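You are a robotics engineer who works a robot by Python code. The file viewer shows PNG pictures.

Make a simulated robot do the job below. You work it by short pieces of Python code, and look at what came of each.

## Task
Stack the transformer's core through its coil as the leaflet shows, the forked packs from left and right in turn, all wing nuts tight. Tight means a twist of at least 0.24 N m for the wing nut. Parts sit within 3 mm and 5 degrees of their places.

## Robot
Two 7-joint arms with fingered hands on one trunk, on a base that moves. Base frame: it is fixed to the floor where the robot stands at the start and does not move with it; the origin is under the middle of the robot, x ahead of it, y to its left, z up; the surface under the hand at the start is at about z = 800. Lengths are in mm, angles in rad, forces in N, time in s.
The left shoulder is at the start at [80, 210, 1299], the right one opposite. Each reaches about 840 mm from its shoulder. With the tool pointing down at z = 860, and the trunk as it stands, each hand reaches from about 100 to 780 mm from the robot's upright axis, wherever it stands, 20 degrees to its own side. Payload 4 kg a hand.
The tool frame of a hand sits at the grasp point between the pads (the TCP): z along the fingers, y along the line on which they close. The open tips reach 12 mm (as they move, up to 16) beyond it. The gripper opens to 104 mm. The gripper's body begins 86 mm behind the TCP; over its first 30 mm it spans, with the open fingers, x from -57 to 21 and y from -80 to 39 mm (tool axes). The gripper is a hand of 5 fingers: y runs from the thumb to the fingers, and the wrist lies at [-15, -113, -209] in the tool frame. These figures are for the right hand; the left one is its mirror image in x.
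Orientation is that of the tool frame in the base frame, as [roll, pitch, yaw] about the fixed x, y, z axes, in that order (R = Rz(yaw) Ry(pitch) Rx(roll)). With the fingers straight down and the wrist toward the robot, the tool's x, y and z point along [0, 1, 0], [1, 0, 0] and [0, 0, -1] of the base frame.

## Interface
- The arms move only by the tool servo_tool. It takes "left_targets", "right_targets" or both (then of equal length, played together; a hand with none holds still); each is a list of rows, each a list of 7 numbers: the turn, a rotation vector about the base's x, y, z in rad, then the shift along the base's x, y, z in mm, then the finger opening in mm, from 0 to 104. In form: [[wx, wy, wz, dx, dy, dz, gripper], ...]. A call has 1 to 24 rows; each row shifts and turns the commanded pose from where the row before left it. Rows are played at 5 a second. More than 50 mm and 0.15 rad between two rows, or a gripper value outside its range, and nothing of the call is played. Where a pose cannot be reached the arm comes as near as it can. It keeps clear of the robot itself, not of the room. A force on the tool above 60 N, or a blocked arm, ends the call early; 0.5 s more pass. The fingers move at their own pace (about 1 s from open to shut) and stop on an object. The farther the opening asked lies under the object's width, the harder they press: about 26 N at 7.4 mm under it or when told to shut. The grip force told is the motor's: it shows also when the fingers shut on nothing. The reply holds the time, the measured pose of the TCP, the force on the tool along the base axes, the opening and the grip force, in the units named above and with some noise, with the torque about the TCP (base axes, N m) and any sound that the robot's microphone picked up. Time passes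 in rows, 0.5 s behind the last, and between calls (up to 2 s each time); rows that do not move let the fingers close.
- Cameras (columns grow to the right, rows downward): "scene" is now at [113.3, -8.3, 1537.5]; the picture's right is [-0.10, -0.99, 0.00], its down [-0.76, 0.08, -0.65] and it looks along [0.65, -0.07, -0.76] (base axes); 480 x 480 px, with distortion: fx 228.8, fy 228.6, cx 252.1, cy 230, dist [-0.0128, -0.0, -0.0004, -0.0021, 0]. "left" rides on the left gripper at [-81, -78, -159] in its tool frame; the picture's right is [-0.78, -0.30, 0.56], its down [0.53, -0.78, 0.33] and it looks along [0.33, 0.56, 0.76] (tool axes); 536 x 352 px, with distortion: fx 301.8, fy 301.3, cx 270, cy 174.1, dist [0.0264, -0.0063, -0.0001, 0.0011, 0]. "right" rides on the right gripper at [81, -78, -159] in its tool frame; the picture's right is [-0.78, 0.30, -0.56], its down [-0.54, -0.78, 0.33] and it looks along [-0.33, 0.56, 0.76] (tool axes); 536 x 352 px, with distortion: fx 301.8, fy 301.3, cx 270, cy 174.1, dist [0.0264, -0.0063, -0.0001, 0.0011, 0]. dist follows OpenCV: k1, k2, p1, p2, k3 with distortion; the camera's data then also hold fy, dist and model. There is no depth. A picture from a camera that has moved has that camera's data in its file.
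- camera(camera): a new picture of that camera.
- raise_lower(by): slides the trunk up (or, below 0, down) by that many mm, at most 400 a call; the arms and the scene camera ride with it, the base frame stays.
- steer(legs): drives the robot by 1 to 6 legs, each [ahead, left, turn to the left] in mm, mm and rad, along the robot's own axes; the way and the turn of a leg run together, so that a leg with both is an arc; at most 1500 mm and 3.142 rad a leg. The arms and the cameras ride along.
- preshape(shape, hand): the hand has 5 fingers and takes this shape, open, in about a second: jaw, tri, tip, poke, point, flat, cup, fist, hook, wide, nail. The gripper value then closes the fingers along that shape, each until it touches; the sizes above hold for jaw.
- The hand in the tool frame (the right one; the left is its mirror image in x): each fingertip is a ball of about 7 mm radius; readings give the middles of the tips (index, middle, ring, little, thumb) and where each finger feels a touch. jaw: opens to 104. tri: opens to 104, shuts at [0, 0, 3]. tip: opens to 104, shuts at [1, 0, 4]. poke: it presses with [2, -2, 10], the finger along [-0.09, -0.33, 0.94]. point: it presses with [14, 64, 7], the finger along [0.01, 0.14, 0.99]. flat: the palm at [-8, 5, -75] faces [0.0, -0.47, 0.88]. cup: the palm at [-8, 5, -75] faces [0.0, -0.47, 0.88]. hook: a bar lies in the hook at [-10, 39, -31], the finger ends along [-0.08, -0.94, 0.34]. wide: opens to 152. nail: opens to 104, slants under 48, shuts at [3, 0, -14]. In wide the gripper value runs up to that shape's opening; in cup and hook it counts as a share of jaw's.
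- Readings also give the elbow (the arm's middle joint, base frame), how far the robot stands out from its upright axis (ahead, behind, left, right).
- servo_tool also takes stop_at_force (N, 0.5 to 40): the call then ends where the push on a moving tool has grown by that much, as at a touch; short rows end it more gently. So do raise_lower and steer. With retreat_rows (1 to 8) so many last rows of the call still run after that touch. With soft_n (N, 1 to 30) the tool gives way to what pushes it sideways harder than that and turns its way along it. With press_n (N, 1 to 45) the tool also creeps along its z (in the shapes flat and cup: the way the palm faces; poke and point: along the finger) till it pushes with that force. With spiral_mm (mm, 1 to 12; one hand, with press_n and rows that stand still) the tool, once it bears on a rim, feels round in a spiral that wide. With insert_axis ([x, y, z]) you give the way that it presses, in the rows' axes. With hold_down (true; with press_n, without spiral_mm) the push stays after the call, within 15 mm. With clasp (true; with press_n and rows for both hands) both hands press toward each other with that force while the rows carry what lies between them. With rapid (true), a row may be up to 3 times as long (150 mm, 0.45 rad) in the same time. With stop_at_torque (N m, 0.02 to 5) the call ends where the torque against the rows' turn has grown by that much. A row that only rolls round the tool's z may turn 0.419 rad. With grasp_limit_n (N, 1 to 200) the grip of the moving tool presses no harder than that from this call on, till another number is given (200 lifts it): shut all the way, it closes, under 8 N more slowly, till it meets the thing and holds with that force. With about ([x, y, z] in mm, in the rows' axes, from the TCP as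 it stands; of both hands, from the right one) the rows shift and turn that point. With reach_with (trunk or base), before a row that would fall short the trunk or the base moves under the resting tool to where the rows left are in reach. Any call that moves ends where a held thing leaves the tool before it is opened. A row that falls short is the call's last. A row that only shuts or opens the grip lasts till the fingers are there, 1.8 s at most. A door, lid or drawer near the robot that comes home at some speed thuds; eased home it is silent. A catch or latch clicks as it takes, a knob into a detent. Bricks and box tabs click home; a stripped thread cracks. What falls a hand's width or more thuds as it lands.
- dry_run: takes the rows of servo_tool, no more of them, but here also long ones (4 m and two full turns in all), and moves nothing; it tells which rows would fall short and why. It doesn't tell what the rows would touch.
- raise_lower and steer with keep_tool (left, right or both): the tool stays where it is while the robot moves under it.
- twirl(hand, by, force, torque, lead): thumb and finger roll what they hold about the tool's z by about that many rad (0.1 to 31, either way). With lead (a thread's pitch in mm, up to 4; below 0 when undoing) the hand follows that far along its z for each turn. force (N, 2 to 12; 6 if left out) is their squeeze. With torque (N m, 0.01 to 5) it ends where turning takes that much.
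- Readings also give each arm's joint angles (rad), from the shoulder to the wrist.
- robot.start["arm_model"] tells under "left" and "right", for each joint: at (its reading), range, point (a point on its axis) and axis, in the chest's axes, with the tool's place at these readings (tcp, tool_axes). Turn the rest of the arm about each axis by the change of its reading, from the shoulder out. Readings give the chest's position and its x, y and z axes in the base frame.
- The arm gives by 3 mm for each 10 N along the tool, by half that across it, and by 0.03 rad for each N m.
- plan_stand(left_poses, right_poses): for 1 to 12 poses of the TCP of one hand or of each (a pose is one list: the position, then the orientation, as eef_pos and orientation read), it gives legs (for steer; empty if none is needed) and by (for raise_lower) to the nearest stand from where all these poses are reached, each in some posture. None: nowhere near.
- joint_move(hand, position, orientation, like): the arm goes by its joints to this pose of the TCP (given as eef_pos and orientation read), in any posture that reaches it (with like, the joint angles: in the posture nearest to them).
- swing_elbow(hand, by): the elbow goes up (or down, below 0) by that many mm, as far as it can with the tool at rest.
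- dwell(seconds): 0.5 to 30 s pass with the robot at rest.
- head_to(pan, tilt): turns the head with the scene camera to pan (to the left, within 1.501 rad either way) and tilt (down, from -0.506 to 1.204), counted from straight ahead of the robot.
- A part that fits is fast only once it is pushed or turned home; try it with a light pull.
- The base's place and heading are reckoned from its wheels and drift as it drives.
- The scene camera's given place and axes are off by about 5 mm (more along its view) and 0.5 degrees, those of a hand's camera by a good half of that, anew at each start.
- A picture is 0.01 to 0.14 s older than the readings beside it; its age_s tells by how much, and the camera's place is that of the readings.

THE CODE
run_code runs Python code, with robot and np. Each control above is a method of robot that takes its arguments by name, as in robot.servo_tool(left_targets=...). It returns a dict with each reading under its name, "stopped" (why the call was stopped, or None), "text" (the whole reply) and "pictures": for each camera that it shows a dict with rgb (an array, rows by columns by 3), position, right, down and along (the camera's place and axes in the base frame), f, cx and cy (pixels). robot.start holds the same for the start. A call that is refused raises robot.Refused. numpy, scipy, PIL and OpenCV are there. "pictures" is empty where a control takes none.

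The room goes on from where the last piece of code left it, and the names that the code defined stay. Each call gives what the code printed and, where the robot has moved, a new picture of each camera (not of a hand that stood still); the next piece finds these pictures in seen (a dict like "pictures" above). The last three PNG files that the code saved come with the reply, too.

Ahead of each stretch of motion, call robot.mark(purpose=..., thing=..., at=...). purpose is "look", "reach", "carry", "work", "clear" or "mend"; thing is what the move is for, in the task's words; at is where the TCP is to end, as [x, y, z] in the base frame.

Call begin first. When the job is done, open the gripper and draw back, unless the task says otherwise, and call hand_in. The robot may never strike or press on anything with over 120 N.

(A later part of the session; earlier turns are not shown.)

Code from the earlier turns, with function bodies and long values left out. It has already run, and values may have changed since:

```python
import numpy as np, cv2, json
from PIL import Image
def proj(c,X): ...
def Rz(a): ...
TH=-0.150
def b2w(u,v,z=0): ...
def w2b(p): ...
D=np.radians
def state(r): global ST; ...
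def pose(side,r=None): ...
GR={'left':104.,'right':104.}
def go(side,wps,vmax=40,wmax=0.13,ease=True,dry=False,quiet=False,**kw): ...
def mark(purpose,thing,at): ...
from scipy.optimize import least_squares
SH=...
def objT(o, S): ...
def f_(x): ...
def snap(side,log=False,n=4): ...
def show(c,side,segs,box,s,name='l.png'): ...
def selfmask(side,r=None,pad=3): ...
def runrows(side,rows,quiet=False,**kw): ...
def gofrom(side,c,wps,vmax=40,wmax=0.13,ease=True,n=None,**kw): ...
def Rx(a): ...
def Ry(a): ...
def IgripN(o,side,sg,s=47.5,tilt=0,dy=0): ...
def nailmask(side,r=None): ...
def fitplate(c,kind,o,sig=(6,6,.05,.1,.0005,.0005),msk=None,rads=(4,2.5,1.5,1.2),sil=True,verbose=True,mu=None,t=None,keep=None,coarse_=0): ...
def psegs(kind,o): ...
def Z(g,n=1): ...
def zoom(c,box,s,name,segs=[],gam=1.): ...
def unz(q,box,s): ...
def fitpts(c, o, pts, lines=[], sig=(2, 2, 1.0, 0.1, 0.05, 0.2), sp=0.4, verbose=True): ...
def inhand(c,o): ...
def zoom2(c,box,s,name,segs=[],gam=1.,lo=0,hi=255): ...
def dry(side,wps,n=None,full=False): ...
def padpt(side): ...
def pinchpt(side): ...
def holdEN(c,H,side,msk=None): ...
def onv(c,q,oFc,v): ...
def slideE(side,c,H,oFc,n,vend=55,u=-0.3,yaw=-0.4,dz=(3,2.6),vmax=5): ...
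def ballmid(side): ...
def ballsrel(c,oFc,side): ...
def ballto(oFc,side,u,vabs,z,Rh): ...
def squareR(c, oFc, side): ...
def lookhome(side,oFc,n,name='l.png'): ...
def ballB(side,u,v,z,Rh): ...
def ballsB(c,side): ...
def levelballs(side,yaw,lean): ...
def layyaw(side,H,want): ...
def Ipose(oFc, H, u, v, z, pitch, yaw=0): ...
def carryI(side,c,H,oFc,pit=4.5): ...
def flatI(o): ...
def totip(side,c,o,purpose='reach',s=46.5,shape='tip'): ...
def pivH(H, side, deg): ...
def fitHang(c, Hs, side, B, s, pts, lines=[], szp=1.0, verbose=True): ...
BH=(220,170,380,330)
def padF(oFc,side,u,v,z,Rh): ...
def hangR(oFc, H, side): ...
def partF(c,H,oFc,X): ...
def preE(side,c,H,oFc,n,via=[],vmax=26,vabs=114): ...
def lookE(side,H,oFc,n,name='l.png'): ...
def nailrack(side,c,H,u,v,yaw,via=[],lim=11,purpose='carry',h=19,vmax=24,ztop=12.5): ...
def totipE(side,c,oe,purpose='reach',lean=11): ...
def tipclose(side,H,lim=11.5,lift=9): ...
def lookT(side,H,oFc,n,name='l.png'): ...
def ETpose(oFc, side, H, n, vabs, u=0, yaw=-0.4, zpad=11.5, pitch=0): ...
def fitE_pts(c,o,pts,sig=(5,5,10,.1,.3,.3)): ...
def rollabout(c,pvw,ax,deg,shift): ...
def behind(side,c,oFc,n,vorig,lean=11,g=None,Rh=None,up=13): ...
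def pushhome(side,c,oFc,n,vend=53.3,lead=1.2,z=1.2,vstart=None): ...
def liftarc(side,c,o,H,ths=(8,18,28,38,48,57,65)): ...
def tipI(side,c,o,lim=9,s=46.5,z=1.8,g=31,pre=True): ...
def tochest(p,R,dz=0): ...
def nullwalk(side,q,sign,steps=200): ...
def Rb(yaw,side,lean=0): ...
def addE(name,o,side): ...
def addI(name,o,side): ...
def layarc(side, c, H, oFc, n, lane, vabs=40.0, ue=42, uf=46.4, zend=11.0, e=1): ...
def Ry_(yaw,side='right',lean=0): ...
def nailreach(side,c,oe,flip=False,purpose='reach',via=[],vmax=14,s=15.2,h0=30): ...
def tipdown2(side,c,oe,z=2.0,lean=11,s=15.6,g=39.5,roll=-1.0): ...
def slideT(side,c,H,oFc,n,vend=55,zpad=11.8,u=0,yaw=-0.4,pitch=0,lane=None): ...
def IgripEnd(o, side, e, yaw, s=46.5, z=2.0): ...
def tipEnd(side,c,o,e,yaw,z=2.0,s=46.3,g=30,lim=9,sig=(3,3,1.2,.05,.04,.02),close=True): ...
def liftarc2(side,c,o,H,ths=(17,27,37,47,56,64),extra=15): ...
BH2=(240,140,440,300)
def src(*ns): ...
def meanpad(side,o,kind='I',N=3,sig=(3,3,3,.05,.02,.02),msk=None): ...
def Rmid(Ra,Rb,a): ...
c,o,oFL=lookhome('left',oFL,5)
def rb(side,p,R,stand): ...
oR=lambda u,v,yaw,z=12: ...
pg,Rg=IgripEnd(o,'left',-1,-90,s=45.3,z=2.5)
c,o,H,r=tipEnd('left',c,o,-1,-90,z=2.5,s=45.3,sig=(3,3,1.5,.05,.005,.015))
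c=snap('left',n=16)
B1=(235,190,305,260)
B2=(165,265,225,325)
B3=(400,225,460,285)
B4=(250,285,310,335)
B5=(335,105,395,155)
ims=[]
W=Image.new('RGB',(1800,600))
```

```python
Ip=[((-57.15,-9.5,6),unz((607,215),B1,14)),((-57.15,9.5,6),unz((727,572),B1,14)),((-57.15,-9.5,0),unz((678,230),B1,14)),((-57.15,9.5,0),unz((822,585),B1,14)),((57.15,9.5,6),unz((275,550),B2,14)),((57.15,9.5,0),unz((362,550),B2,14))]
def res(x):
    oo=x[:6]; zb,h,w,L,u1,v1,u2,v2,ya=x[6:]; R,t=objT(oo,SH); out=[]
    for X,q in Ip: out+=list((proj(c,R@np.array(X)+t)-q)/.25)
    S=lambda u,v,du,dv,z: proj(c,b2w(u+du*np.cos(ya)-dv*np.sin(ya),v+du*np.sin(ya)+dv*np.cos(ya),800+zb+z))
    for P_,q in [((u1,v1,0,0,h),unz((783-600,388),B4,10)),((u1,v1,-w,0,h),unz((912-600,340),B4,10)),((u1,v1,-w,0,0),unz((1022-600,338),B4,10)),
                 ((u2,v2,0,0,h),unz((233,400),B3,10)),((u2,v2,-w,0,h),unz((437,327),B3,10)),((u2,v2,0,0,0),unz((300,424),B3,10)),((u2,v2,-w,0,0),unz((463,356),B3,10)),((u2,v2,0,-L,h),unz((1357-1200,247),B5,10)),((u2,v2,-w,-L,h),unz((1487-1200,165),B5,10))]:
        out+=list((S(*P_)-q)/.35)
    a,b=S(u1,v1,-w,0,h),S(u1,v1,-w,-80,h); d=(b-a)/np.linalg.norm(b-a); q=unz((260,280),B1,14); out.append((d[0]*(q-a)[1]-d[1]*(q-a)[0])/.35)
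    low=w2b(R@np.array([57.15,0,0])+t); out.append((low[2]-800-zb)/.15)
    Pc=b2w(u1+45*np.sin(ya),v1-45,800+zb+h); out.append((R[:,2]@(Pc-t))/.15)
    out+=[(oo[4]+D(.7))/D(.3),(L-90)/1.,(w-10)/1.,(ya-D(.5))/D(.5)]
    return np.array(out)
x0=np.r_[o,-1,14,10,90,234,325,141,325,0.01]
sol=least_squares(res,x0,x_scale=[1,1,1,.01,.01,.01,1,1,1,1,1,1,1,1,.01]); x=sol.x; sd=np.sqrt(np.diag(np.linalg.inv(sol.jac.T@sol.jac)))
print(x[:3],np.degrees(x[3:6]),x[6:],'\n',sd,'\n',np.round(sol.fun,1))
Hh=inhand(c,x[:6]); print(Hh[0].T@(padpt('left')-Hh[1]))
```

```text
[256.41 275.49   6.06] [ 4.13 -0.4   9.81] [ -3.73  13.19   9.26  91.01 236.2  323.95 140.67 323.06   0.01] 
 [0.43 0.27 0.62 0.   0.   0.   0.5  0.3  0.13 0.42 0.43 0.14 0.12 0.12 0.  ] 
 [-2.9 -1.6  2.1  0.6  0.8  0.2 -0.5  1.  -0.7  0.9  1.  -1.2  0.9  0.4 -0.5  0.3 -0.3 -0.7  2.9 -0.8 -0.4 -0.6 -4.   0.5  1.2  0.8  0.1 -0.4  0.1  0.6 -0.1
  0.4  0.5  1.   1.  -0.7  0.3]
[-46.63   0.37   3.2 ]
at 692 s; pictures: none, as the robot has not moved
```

```python
r=runrows('left',[[0,0,0,0,0,0.5,30.]]+Z(0,1),grasp_limit_n=9); print(r['left_fingertips'])
o[5]=D(9.9)
c,o,H=meanpad('left',o,N=2,sig=(3,3,3,.05,.1,.003))
show(c,'left',psegs('I',o),(160,140,400,352),5); print(H[0])
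```

```text
left p [957.1  95.3 822.3] bench [212.37 275.13 822.3 ] yaw -86.05 zaxis [-0.   -0.01 -1.  ] F [-0.5, -0.2, 0.6] M [-0.04, 0.01, 0.01] w 11.6 gf 8.5
t 693.4 stopped: None ['left_touch: [[-0.3, 8.7, 4.1], -, -, -, [-0.1, -10.8, 2.8]]', "left joints allow a turn about the tool's z of: [1.745, -4.189]", 'stops so far: 1']
[[-0.5, 13.1, 4.7], [8.5, -3.8, -53.3], [24.8, -7.1, -61.5], [36.0, -8.3, -67.3], [-0.4, -16.4, 2.7]]
fit I [255.34 275.61   6.11] [ 3.73 -0.72  9.83] n 40 med 0.11 bias 0.01 sd [0.54 0.38 0.81] [0.16 1.09 0.16]
pad in part [[-45.58   0.35   3.33]
 [-45.58   0.49   3.53]]
[[ 0.99  0.    0.17]
 [ 0.01 -1.   -0.01]
 [ 0.17  0.01 -0.99]]
at 693 s; pictures: scene, left, l.png
```

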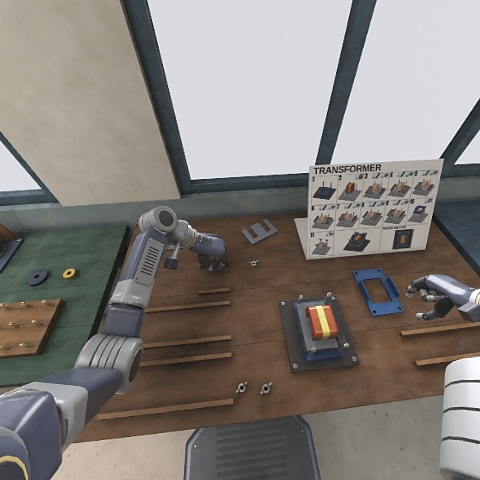

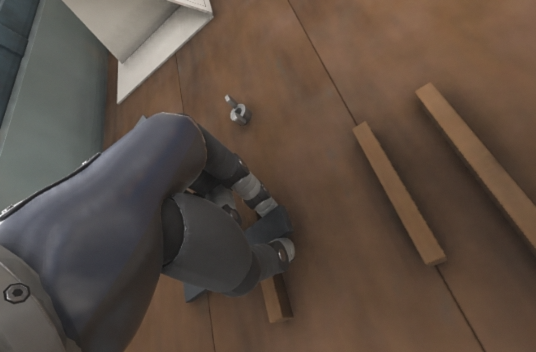

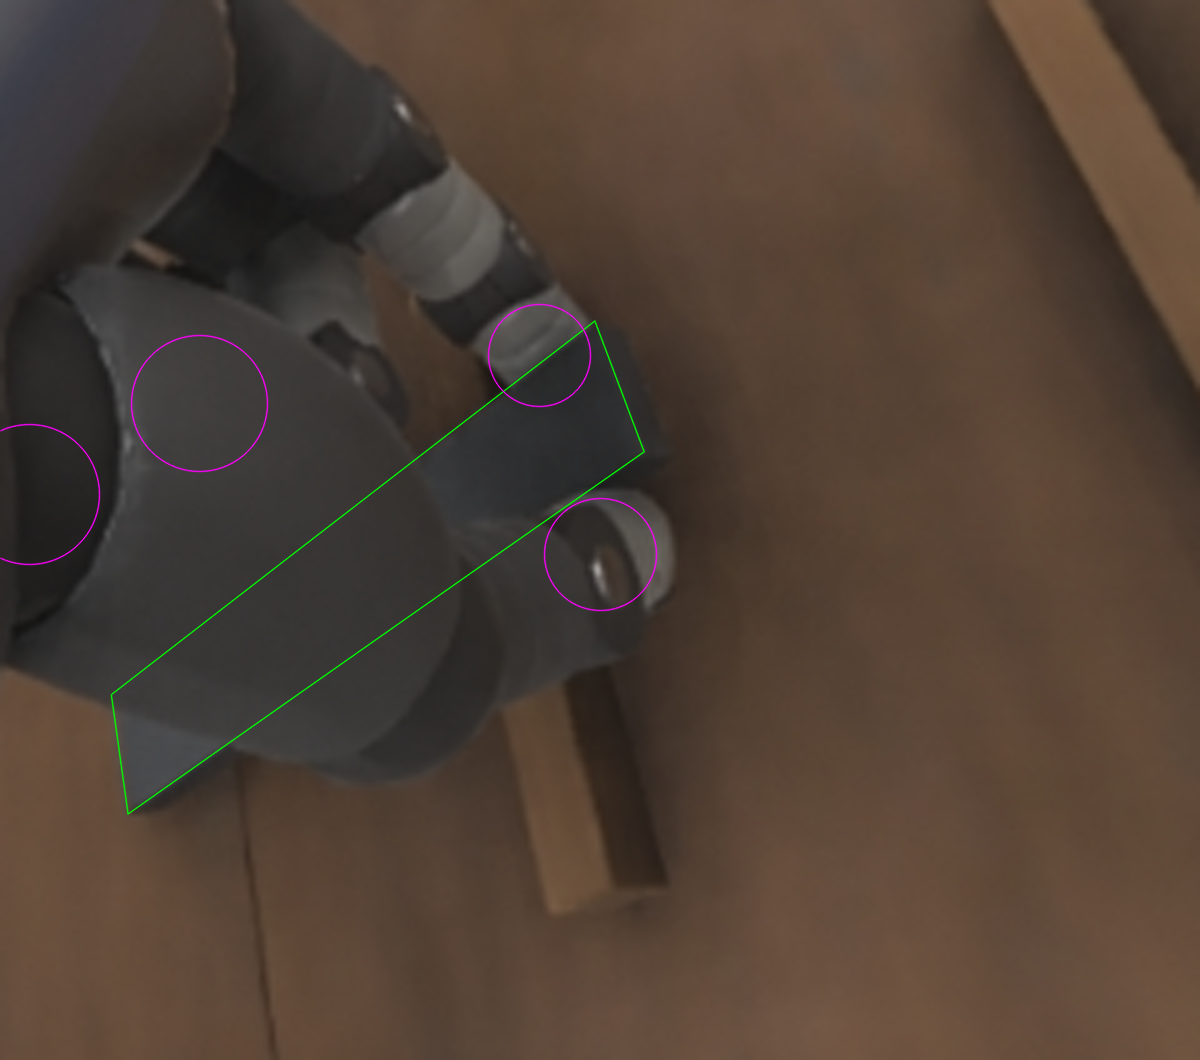

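```python
wps=liftarc2('left',c,o,H)
mark('carry','straight pack',wps[-1][0])
r=gofrom('left',c,wps,vmax=10); print(r['left_fingertips'])
c=snap('left'); zoom(c,BH,7,'l.png',gam=.7)
```

```text
left p [982.3  90.8 876.8] bench [237.96 274.44 876.8 ] yaw -86.51 zaxis [ 0.01 -0.01 -1.  ] F [0.3, 1.6, 0.4] M [-0.01, 0.01, 0.02] w 0.1 gf 3.5
t 695.4 stopped: stopped in row 8 (left hand): the held thing left the tool; the commanded pose is now the measured one ["left joints allow a turn about the tool's z of: [1.222, -4.014]", 'stops so far: 1', 'stopped in row 8 (left hand): the held thing left the tool; the commanded pose is now the measured one']
[[-1.0, 5.9, 5.5], [8.9, -3.4, -47.2], [25.5, -7.3, -55.4], [35.7, -7.5, -62.2], [0.3, -7.4, 3.3]]
at 695 s; pictures: scene, left, l.png
```

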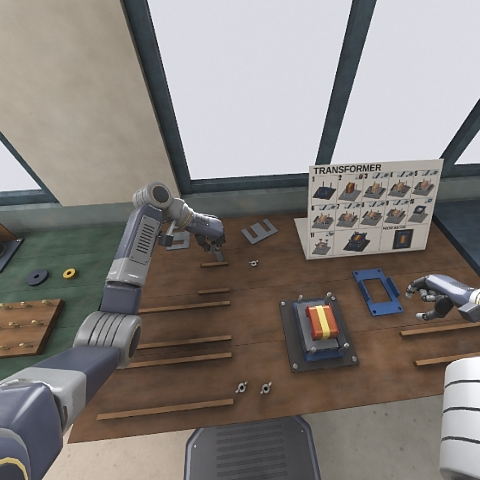

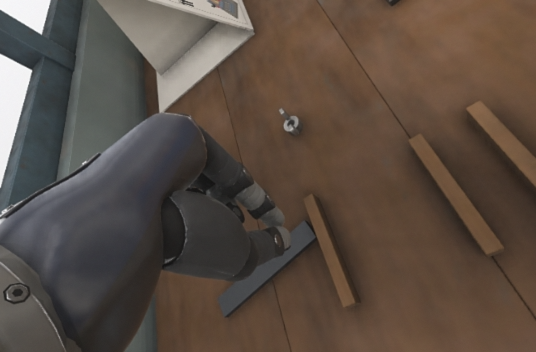

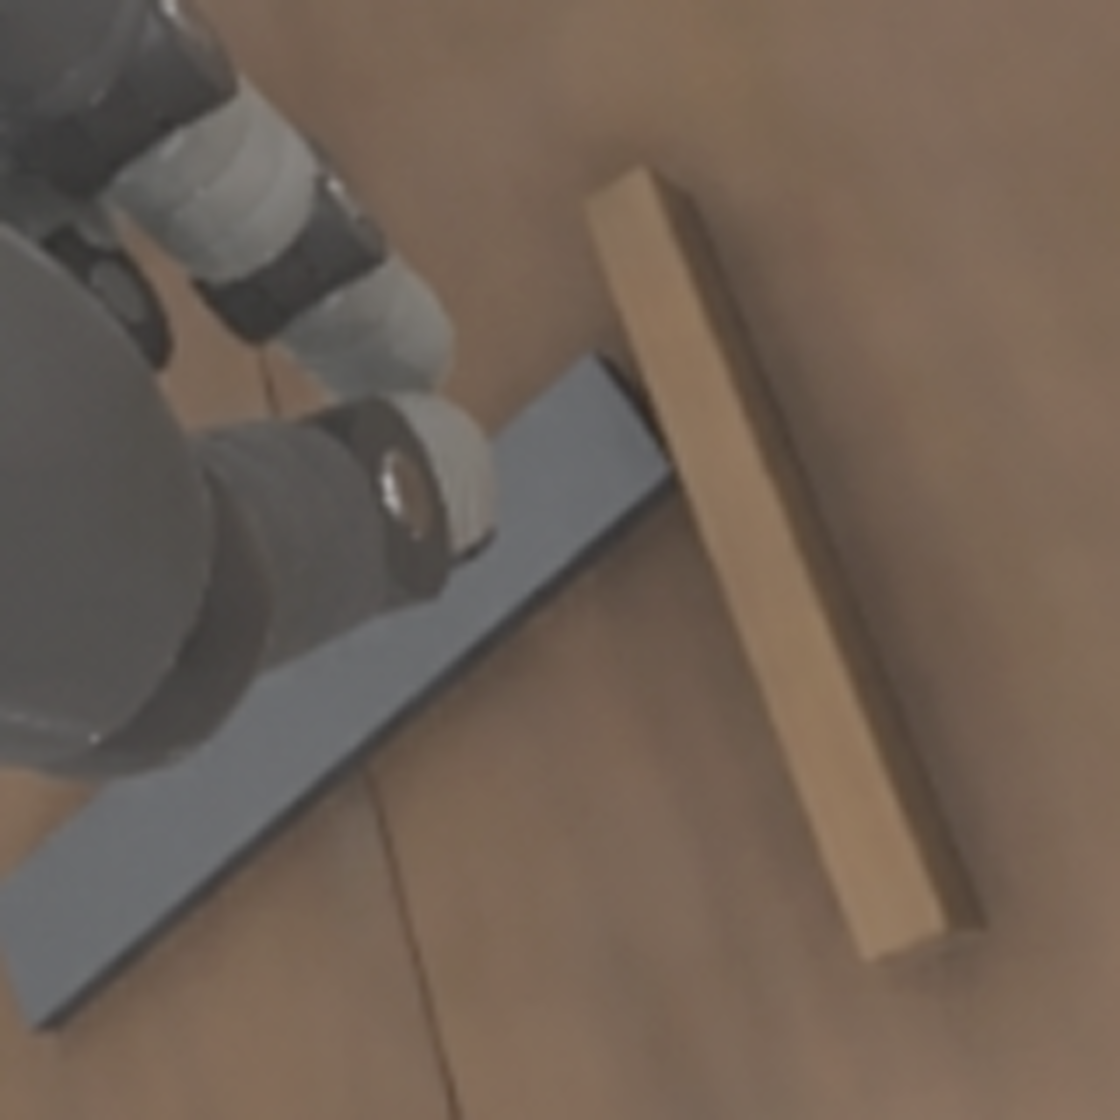

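```python
pts=[((-57.15,-9.5,6),unz((595,350),BH,7)),((-57.15,9.5,6),unz((670,466),BH,7)),((57.15,9.5,6),unz((33,1028),BH,7))]
oi=fitpts(c,[297,275,-1,D(10),0,0],pts,sig=(30,30,.01,1,.0001,.0001))
oi=fitplate(c,'I',oi,sig=(3,3,1,.05,.001,.001),msk=selfmask('left'))
pg,Rg=IgripN(flatI(oi),'left',-1,s=0)
mark('mend','straight pack',pg)
r=gofrom('left',c,[(pg+[0,0,56],Rg,40)],vmax=22,quiet=True)
r=state(robot.preshape(shape='nail',hand='left')); GR['left']=104
c=snap('left'); oi=fitplate(c,'I',oi,sig=(4,4,1,.05,.001,.001),msk=nailmask('left'),coarse_=4)
show(c,'left',psegs('I',oi),(136,60,536,352),3)
```

```text
fit [294.99 274.67  -1.  ] [15.09  0.    0.  ] res [-0.3 -0.5  0.8  0.1 -0.7  0.3]
fit I [295.15 274.89  -0.91] [15.31 -0.   -0.  ] n 73 med 0.11 bias -0.01 sd [0.31 0.22 0.5 ] [0.11 0.06 0.06]
fit I [295.8  273.99  -1.07] [15.26 -0.01 -0.01] n 116 med 0.14 bias 0.04 sd [0.26 0.33 0.95] [0.09 0.06 0.06]
at 698 s; pictures: scene, left, l.png
```

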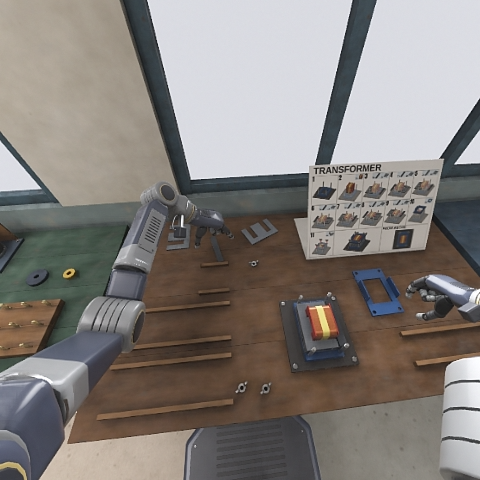

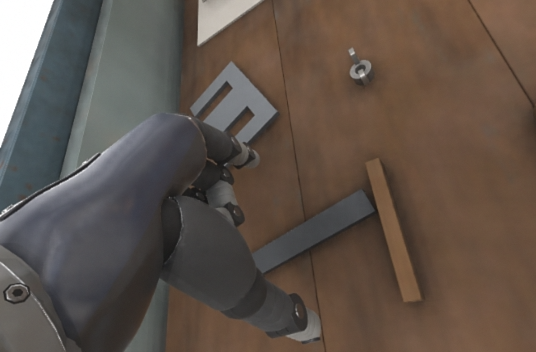

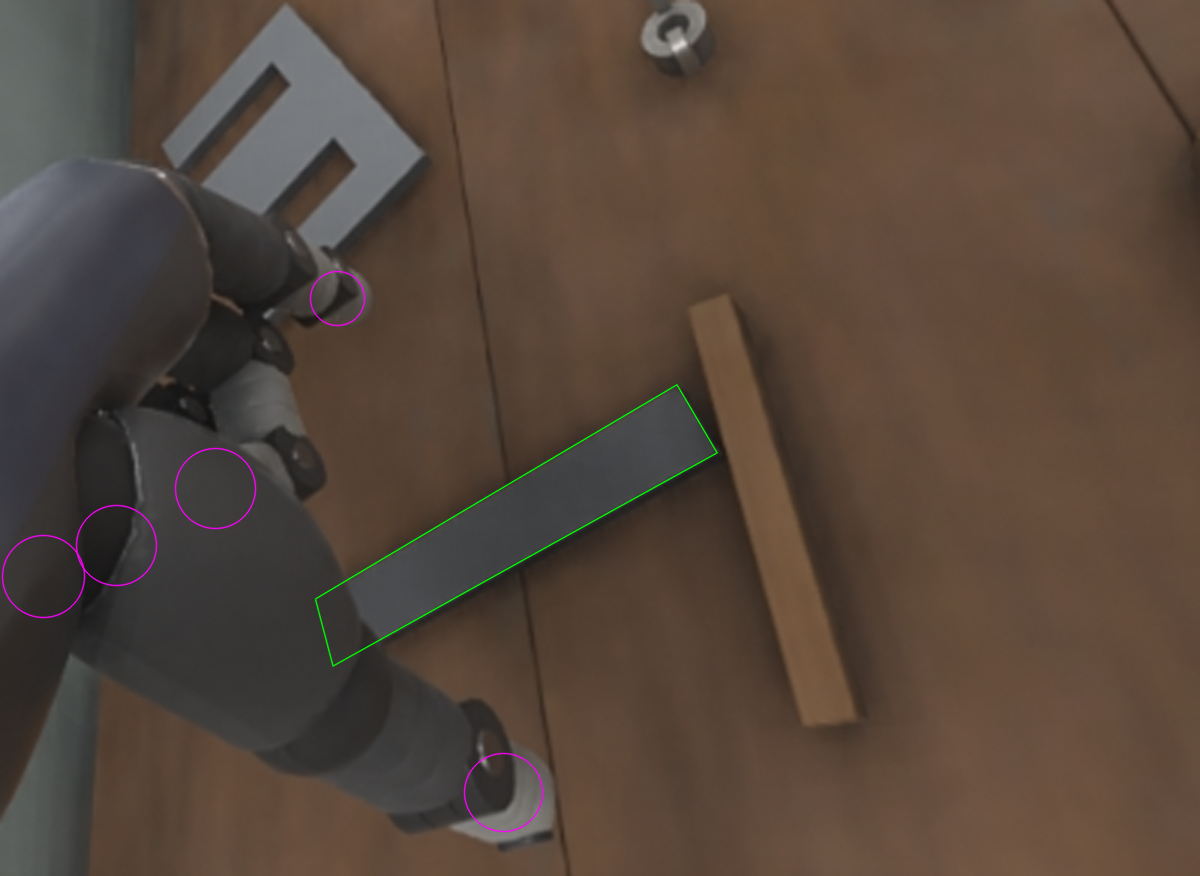

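```python
def nailI(side,c,oi,sg,s=0,hs=(42,28,15)):
    pg,Rg=IgripN(flatI(oi),side,sg,s=s)
    r=gofrom(side,c,[(pg+[0,0,h],Rg,29) for h in hs],vmax=9,quiet=True)
    c=snap(side); oi=fitplate(c,'I',oi,sig=(2,2,.7,.05,.001,.001),msk=nailmask(side),coarse_=3)
    pg,Rg=IgripN(flatI(oi),side,sg,s=s)
    r=gofrom(side,c,[(pg+[0,0,2.5],Rg,29)],vmax=7,quiet=True)
    r=runrows(side,Z(29,3),press_n=3,quiet=True); print('down',w2b(pose(side)[0]),r[side+'_ft_force'],r.get(side+'_touch'))
    for k in range(3):
        r=runrows(side,Z(0,3 if k==0 else 2),press_n=3,grasp_limit_n=8,quiet=True)
        print(' shut',r[side+'_gripper_width'],r[side+'_gripper_force'],r[side+'_ft_force'],r.get(side+'_touch'),r['stopped'])
        if r[side+'_gripper_force']>5.6: break
    return oi,r,(r[side+'_gripper_force']>5 and r[side+'_gripper_width']>8)
def nailpose(side,u,v,z,yaw,pitch=0):
    # the nails' point at (u,v,z); the hand at yaw, pitched about its closing line
    R=Ry_(yaw,side)@Ry(D(pitch)); return (b2w(u,v,z)-R@pinchpt(side),R,0)
print(Rz(-TH)@nailpose('left',0,0,0,-90,9.8)[1])
oi,r,ok=nailI('left',c,oi,-1)
if ok:
    p,R=pose('left'); z0=(p+R@pinchpt('left'))[2]+0.6
    pit=9.8 if (Rz(-TH)@nailpose('left',0,0,0,-90,9.8)[1])[2,0]>0 else -9.8
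    wps=[(p+[0,0,21],R,0),nailpose('left',222,279,z0+22,-88),nailpose('left',205,280,z0+17,-90,pit*.6),nailpose('left',204,280,z0+10.5,-90,pit)]
    r=go('left',wps,vmax=16,wmax=.1)
    if not r['stopped']: r=runrows('left',Z(29,1),quiet=True)
c=snap('left'); zoom(c,(136,60,536,352),3,'l.png',gam=.8)
```

```text
[[ 0.99  0.    0.17]
 [ 0.   -1.    0.  ]
 [ 0.17  0.   -0.99]]
fit I [296.54 273.27  -1.02] [15.21 -0.01 -0.01] n 82 med 0.1 bias 0.07 sd [0.23 0.28 0.66] [0.13 0.06 0.06]
down [294.86 275.36 792.9 ] [0.3, -1.1, 1.1] [[-6.4, 18.0, -7.0], None, None, None, None]
 shut 16.1 7.6 [0.7, -0.5, 3.1] [[-0.9, 11.0, -10.1], None, None, None, [-1.0, -10.3, -10.8]] None
left p [1008.3   88.9  813.1] bench [263.95 276.45 813.1 ] yaw -80.49 zaxis [-0.    0.01 -1.  ] F [-0.9, 0.1, -0.9] M [0.02, -0.01, -0.01] w 0.0 gf 0.3
t 706.7 stopped: stopped in row 6 (left hand): the held thing left the tool; the commanded pose is now the measured one ["left joints allow a turn about the tool's z of: [0.698, -3.316]", 'stops so far: 1', 'stopped in row 6 (left hand): the held thing left the tool; the commanded pose is now the measured one']
at 707 s; pictures: scene, left, l.png
```

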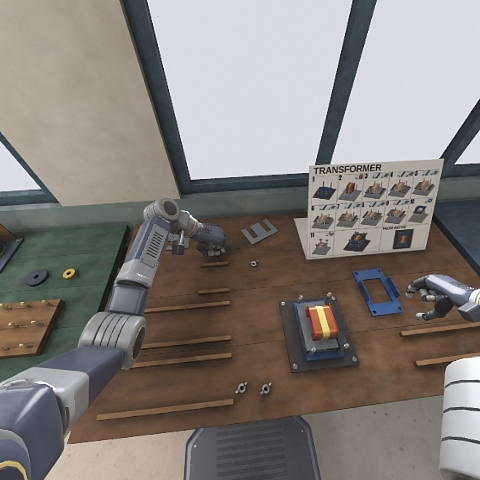

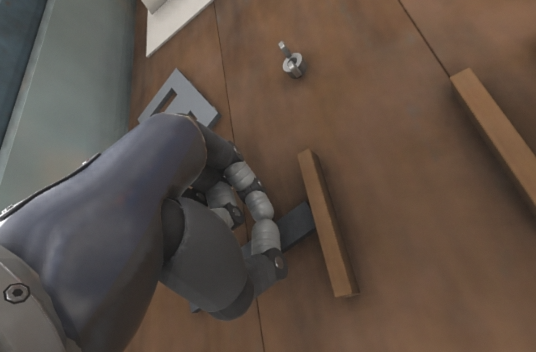

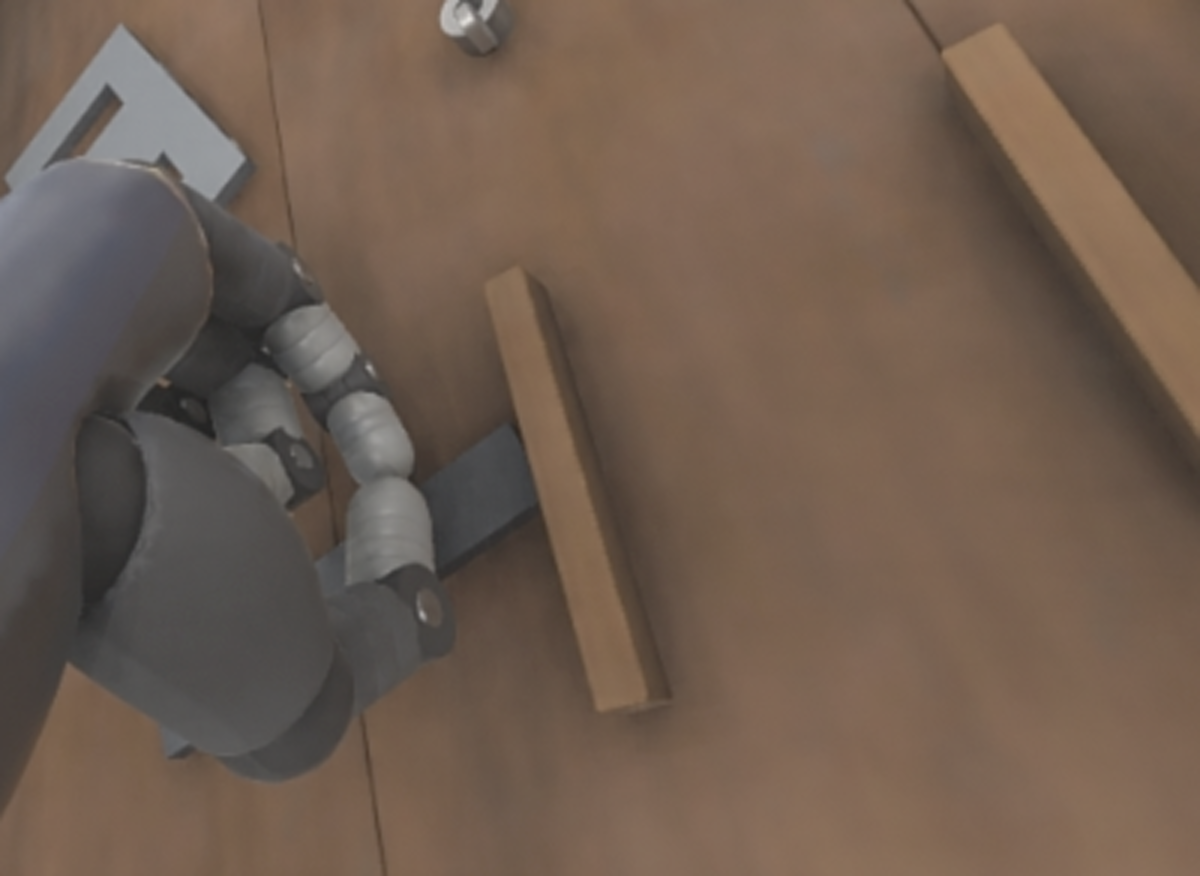

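```python
Bq=(136,60)
pts=[((-57.15,-9.5,6),unz((510,424),Bq,3)),((57.15,9.5,6),unz((166,758),Bq,3))]
lines=[((-57.15,9.5,6),(57.15,9.5,6),unz((440,563),Bq,3)),((-57.15,9.5,6),(57.15,9.5,6),unz((535,500),Bq,3)),((-57.15,-9.5,6),(57.15,-9.5,6),unz((420,487),Bq,3))]
oi=fitpts(c,[293,275,-1,D(12),0,0],pts,lines,sig=(30,30,.01,1,.0001,.0001))
oi=fitplate(c,'I',oi,sig=(1,2,.3,.05,.001,.001),msk=nailmask('left'),rads=(2,1.5,1.2))
show(c,'left',psegs('I',oi),(136,60,536,352),3)
RL=Ry_(90,'left')
oF0=oFL.copy(); oF0[:3]=[0.5,7,-1]
dry('left',[(b2w(260,276,850),Ry_(0,'left'),30),(b2w(210,277,850),RL,30),(b2w(210,277,822),RL,30),(b2w(265,277,915),RL,0),(b2w(100,150,980),RL,0),(b2w(6,52,975),RL,0),(b2w(-46,46,920),RL,0),(b2w(-46,46,868),RL,0)])
```

```text
fit [293.45 287.36  -1.  ] [14.23  0.    0.  ] res [-0.7 -1.3 -0.4 -0.1  1.5  0.8 -0.8]
fit I [293.46 287.5   -0.96] [14.5 -0.  -0. ] n 38 med 0.14 bias 0.03 sd [0.21 0.14 0.25] [0.12 0.06 0.06]
every row is in reach
at 707 s; pictures: scene, l.png
```

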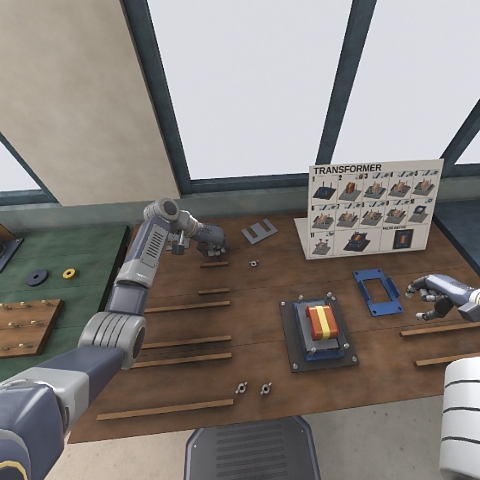

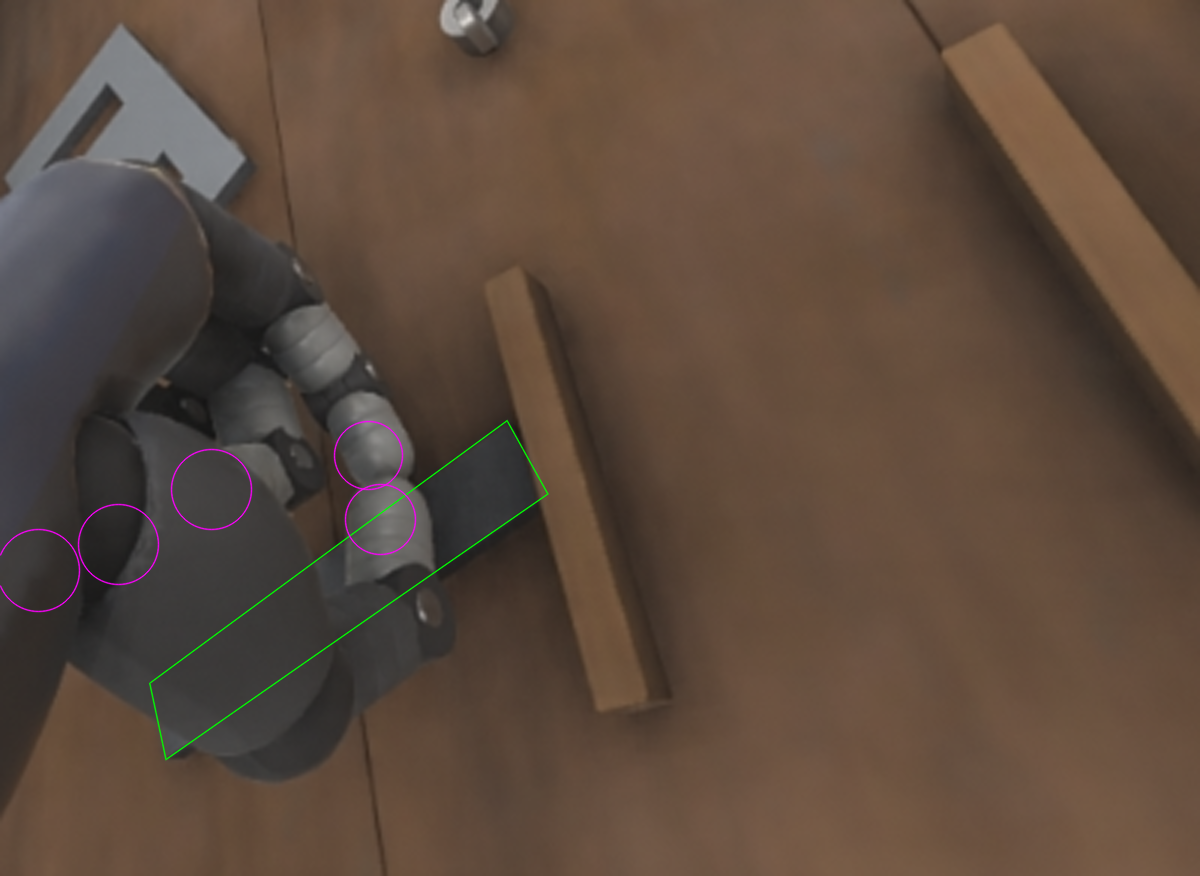

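```python
side='left'; tl=D(-1.8)
pg,Rg=IgripN(flatI(oi),side,-1,s=13,tilt=tl); mark('mend','straight pack',pg)
r=gofrom(side,c,[(pg+[0,0,17],Rg,29)],vmax=9,quiet=True)
if abs(r['left_gripper_width']-29)>3: r=runrows(side,Z(29,1),quiet=True)
c=snap(side); oi=fitplate(c,'I',oi,sig=(2,2,.5,.05,.001,.001),msk=nailmask(side),coarse_=3)
pg,Rg=IgripN(flatI(oi),side,-1,s=13,tilt=tl); print(w2b(pg))
r=gofrom(side,c,[(pg+[0,0,2.5],Rg,29)],vmax=7,quiet=True)
r=runrows(side,Z(29,4),press_n=3.5,quiet=True); print('down',w2b(pose(side)[0]),r[side+'_ft_force'],r.get(side+'_touch'),r['left_fingertips'])
for k in range(3):
    r=runrows(side,Z(0,3 if k==0 else 2),press_n=3.5,grasp_limit_n=6.5,quiet=True)
    print(' shut',r[side+'_gripper_width'],r[side+'_gripper_force'],r[side+'_ft_force'],r.get(side+'_touch'),r['stopped'],r['left_fingertips'])
    if r[side+'_gripper_force']>5: break
if r['left_gripper_force']>4.5 and r['left_gripper_width']>8:
    dv=(280-oi[1])/5
    rows=[[0,0,0,*(Rz(TH)@[1.5,0,4]),0],[0,0,0,0,0,6,0],[0,0,0,0,0,4.5,0],[0,0,0,*(Rz(TH)@[-2,0,0]),0]]+[[0,0,D(-2.2),*(Rz(TH)@[-7.6,dv,0]),0]]*5+[[0,0,0,0,0,-1.5,0]]
    r=runrows(side,[[float(x) for x in q] for q in rows])
    if not r['stopped']: r=runrows(side,Z(29,1),quiet=True)
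c=snap('left'); zoom(c,(136,60,536,352),3,'l.png',gam=.8)
```

```text
fit I [293.83 287.85  -0.92] [14.39 -0.   -0.  ] n 57 med 0.11 bias 0.05 sd [0.25 0.25 0.48] [0.2  0.06 0.06]
[280.81 284.27 792.5 ]
down [280.75 285.06 793.6 ] [-0.8, 0.2, 3.6] [None, None, None, None, [1.1, -23.9, -8.2]] [[-2.3, 21.9, -14.3], [8.3, -3.2, -47.5], [24.2, -7.0, -55.0], [36.9, -7.4, -62.1], [-2.1, -21.8, -15.4]]
 shut 14.5 6.4 [0.9, 1.2, 3.1] [[-0.5, 8.9, -9.4], None, None, None, [0.4, -10.8, -9.3]] None [[-2.9, 14.3, -13.7], [9.0, -3.0, -52.3], [25.0, -6.7, -60.5], [35.6, -7.7, -65.3], [-3.1, -16.1, -14.7]]
left p [988.3  92.5 806.3] bench [243.64 277.02 806.3 ] yaw -86.81 zaxis [ 0.01 -0.03 -1.  ] F [2.6, -0.2, 5.6] M [0.04, 0.01, -0.01] w 13.6 gf 5.9
t 714.0 stopped: None ['left_touch: [[-0.8, 9.5, -8.5], -, -, -, [0.2, -9.9, -9.4]]', "left joints allow a turn about the tool's z of: [0.873, -3.665]", 'stops so far: 1']
at 716 s; pictures: scene, left, l.png
```

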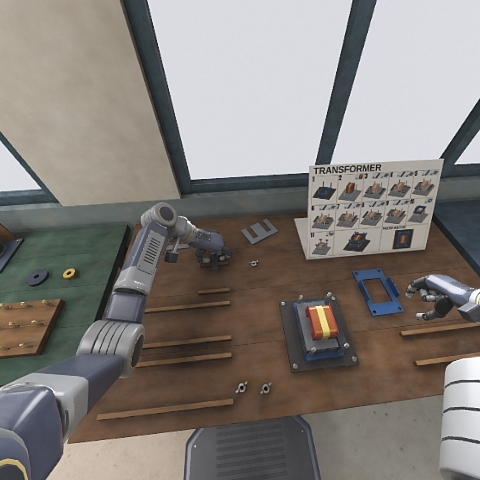

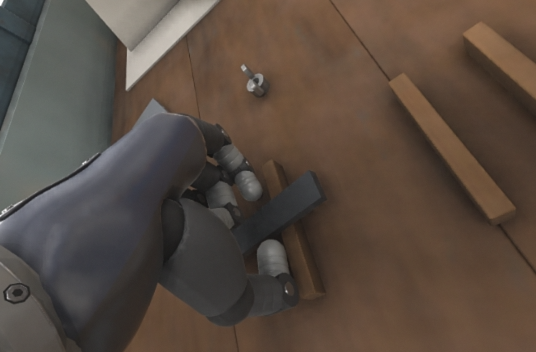

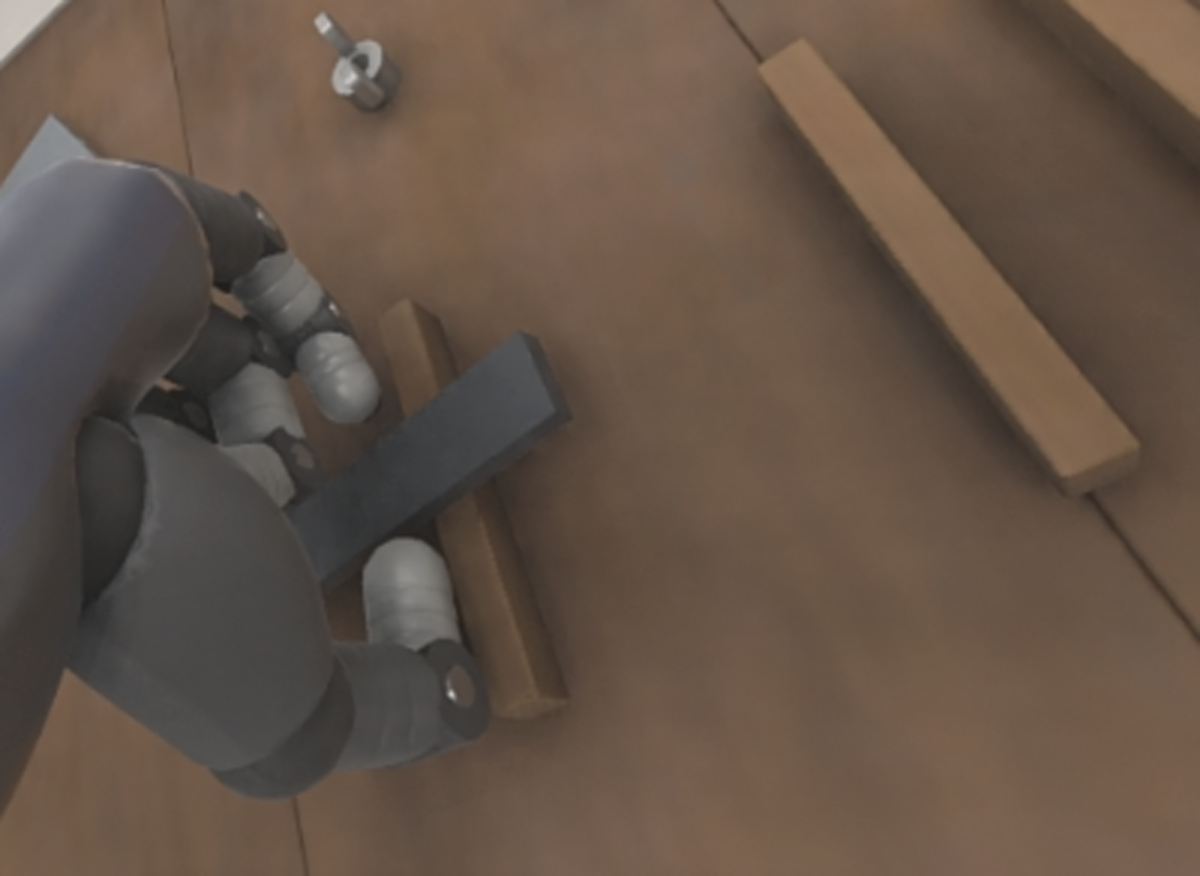

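```python
o=fitplate(c,'I',np.array([256,279,8,D(5),0,D(9.8)]),sig=(5,5,1.,.1,.005,.005),msk=nailmask('left'),coarse_=6)
def IgripEnd(o,side,e,yaw,s=46.5,z=2.0,roll=-2.7):
    R,t=objT(o,SH); best=None
    for sg in (1,-1):
        y=sg*R[:,1]; zt=np.array([0,0,-1.]); zt=zt-y*(zt@y); zt/=np.linalg.norm(zt); Rg=np.c_[np.cross(y,zt),y,zt]
        d=abs((np.degrees(np.arctan2(y[1],y[0])-TH)-yaw+180)%360-180)
        if best is None or d<best[0]: best=(d,Rg)
    Rg=best[1]@Rx(D(roll)); return R@np.array([e*s,0,z])+t-Rg@padpt(side),Rg
pg,Rg=IgripEnd(o,'left',-1,90,s=45.3,z=2.5)
mark('reach','straight pack',pg)
wps=[(c['hp']+[0,0,22],c['hR'],29),(pg+[0,0,30]+Rz(TH)@np.array([15,0,0]),Ry_(0,'left'),29),(pg+[0,0,33],Rg,29)]
dry('left',wps)
r=go('left',wps,vmax=20,wmax=.145)
r=state(robot.preshape(shape='tip',hand='left')); GR['left']=104
c=snap('left'); o=fitplate(c,'I',o,sig=(4,4,2.5,.1,.01,.02),msk=selfmask('left'),coarse_=6)
show(c,'left',psegs('I',o),(136,60,536,352),3)
```

```text
fit I [254.81 274.65   8.14] [ 2.47 -0.01  9.72] n 71 med 0.14 bias 0.1 sd [0.36 0.53 0.88] [0.27 0.27 0.27]
every row is in reach
left p [951.9  91.2 850. ] bench [207.84 270.29 850.  ] yaw 92.56 zaxis [ 0.01  0.05 -1.  ] F [0.4, -0.1, -0.3] M [0.06, 0.03, 0.0] w 29.8 gf 0.1
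t 721.1 stopped: None ["left joints allow a turn about the tool's z of: [5.061, -1.047]", 'stops so far: 1']
fit I [255.42 278.24   9.25] [ 1.66  0.22 10.26] n 132 med 0.08 bias -0.03 sd [0.16 0.14 0.29] [0.37 0.47 0.75]
at 722 s; pictures: scene, left, l.png
```

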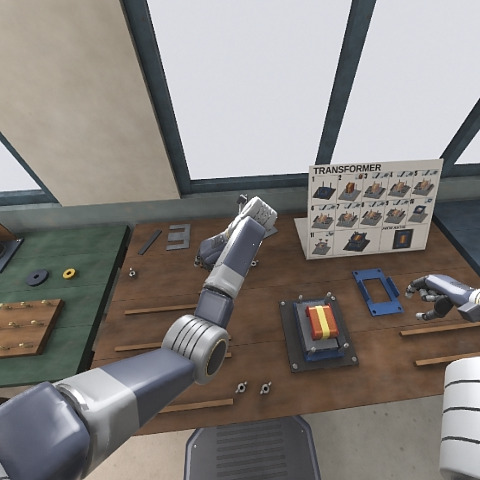

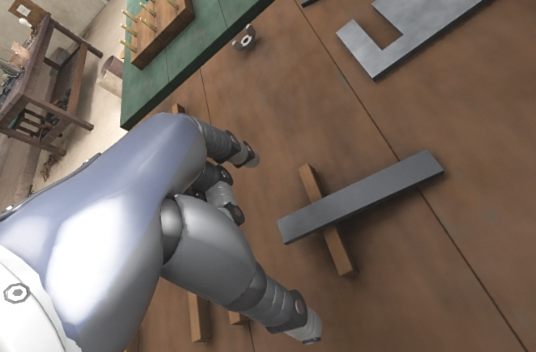

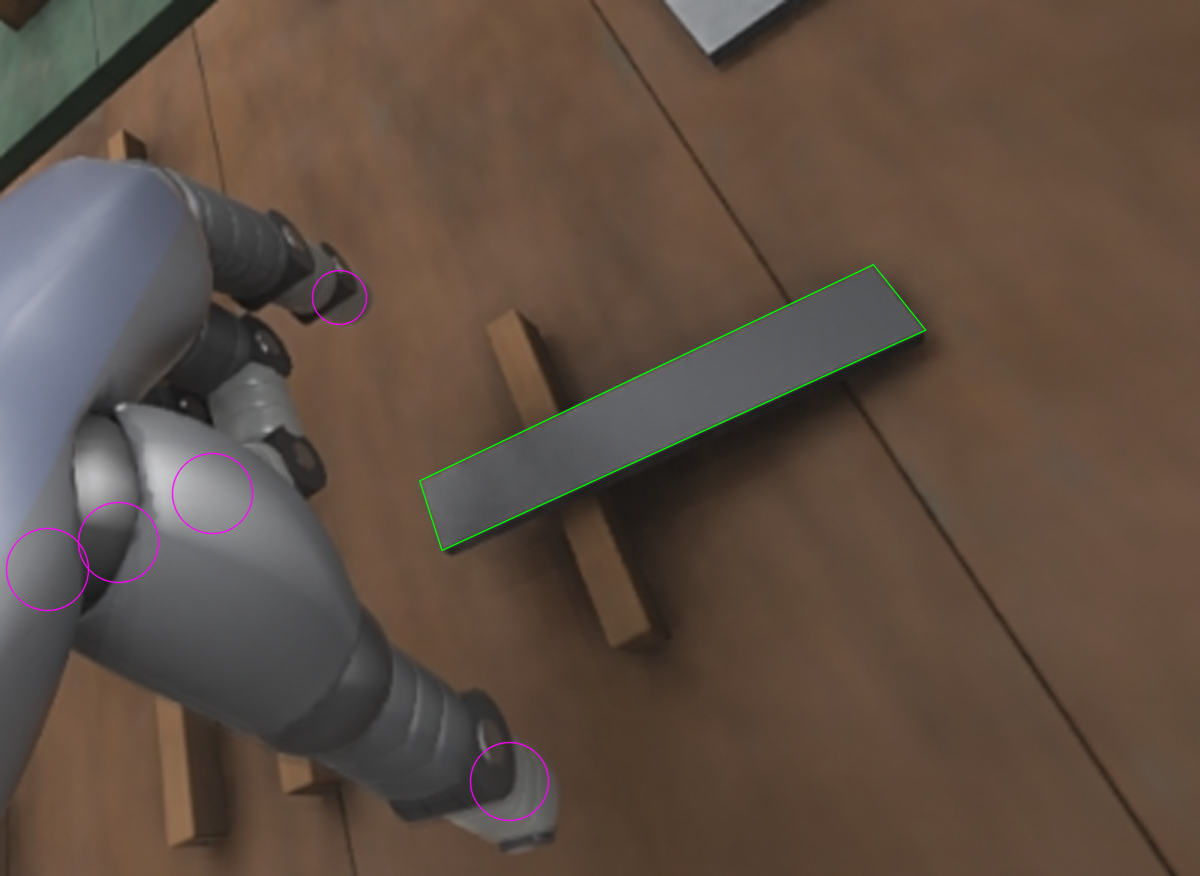

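```python
o[4]=0
c,o,H,r=tipEnd('left',c,o,-1,90,z=2.5,s=45.5,sig=(3,3,2.,.05,.006,.008))
c,o,H=meanpad('left',o,N=3,sig=(3,3,3,.05,.006,.008))
show(c,'left',psegs('I',o),(200,110,480,280),4)
```

```text
fit I [254.94 276.66   8.77] [ 1.71  0.13 10.34] n 133 med 0.12 bias -0.01 sd [0.1  0.14 0.28] [0.21 0.31 0.42]
down None None
fit I [255.25 277.9    8.03] [ 1.87  0.27 10.33] n 123 med 0.12 bias 0.03 sd [0.1  0.14 0.26] [0.22 0.31 0.42]
pad in I [-45.19  -0.68   4.1 ] thumb 4.1 index 3.9
fit I [256.2  278.42   8.41] [ 1.81  0.34 10.33] n 128 med 0.1 bias 0.06 sd [0.1  0.14 0.25] [0.22 0.31 0.41]
pad in I [-45.88  -0.37   2.34] thumb 2.3 index 2.2
fit I [256.2  278.36   8.52] [ 1.85  0.34 10.31] n 123 med 0.09 bias 0.04 sd [0.11 0.14 0.25] [0.22 0.31 0.41]
pad in part [[-45.84  -0.31   2.35]
 [-45.82  -0.39   2.51]
 [-45.86  -0.27   2.25]]
at 726 s; pictures: scene, left, l.png
```

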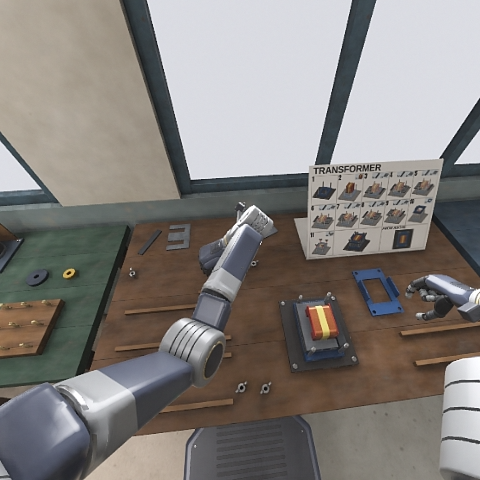

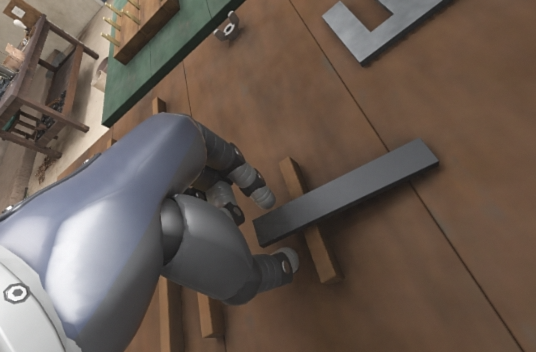

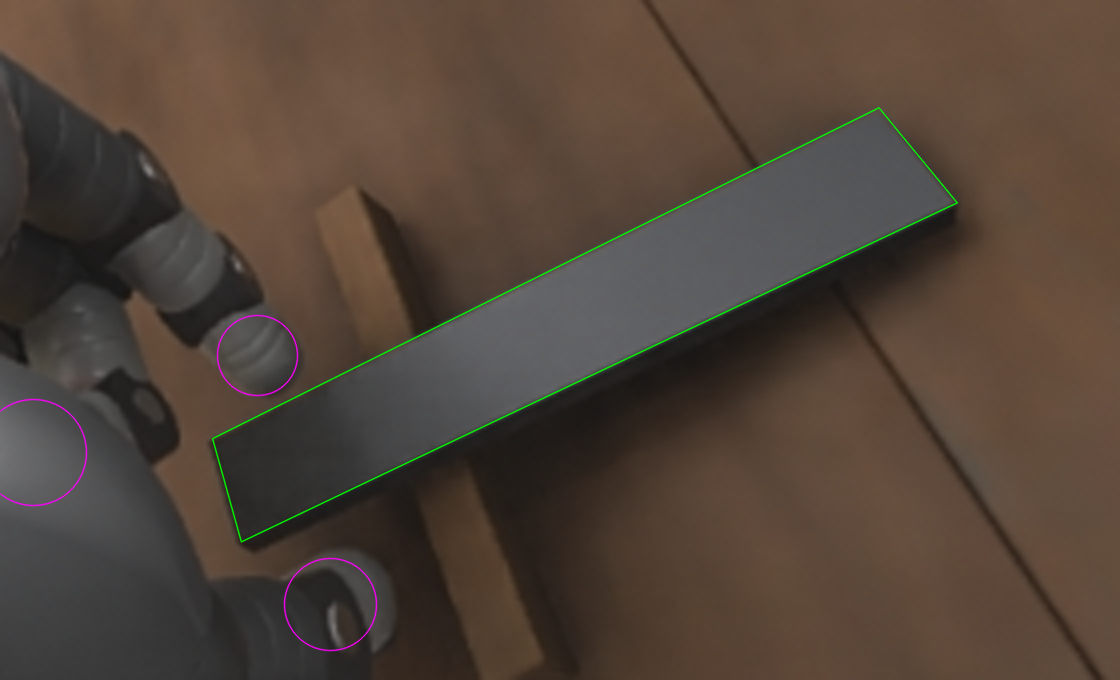

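```python
r=runrows('left',Z(0,1),grasp_limit_n=9); print(r['left_fingertips'])
c,o,H=meanpad('left',o,N=1,sig=(3,3,3,.05,.1,.02))
pz=H[0].T@(padpt('left')-H[1]); T_=r.get('left_touch')
def liftarc3(side,c,o,H,ths=(17,27,37,47,56,64),extra=15):
    w=liftarc(side,c,o,H,ths); R,t=objT(o,SH); p0=H[0].T@(padpt(side)-H[1]); d=R[:,0]*-np.sign(p0[0]); d[2]=0; d/=np.linalg.norm(d)
    return w+[(w[-1][0]+d*7+[0,0,extra],c['hR'],0)]
if T_ and T_[0] and T_[4] and 1.5<pz[2]<3.2 and abs(o[4])<D(5):
    H4=H; wps=liftarc3('left',c,o,H); mark('carry','straight pack',wps[-1][0])
    r=gofrom('left',c,wps,vmax=11); print(r['left_fingertips'])
c=snap('left'); zoom(c,BH2,5,'l.png',gam=.8)
```

```text
left p [954.6  97.9 821.8] bench [209.51 277.32 821.8 ] yaw 91.75 zaxis [ 0.01  0.05 -1.  ] F [-0.3, 0.2, 0.5] M [0.04, 0.01, 0.0] w 15.9 gf 9.3
t 727.1 stopped: None ['left_mean force: [0.31, -0.07, -0.2]', 'left_touch: [[-0.3, 10.6, 2.6], -, -, -, [-0.5, -8.9, 1.8]]', 'right_mean force: [0.03, -0.02, -0.09]', "left joints allow a turn about the tool's z of: [4.712, -0.873]", 'stops so far: 1']
[[-1.5, 14.2, 3.8], [8.2, -4.5, -51.7], [24.6, -6.6, -60.7], [36.5, -7.7, -66.1], [0.3, -14.3, 2.7]]
fit I [256.75 279.13   8.77] [ 1.3  -0.32 11.  ] n 113 med 0.08 bias 0.05 sd [0.18 0.16 0.31] [0.39 0.7  0.75]
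pad in part [[-46.47  -1.29   0.99]]
at 727 s; pictures: scene, left, l.png
```

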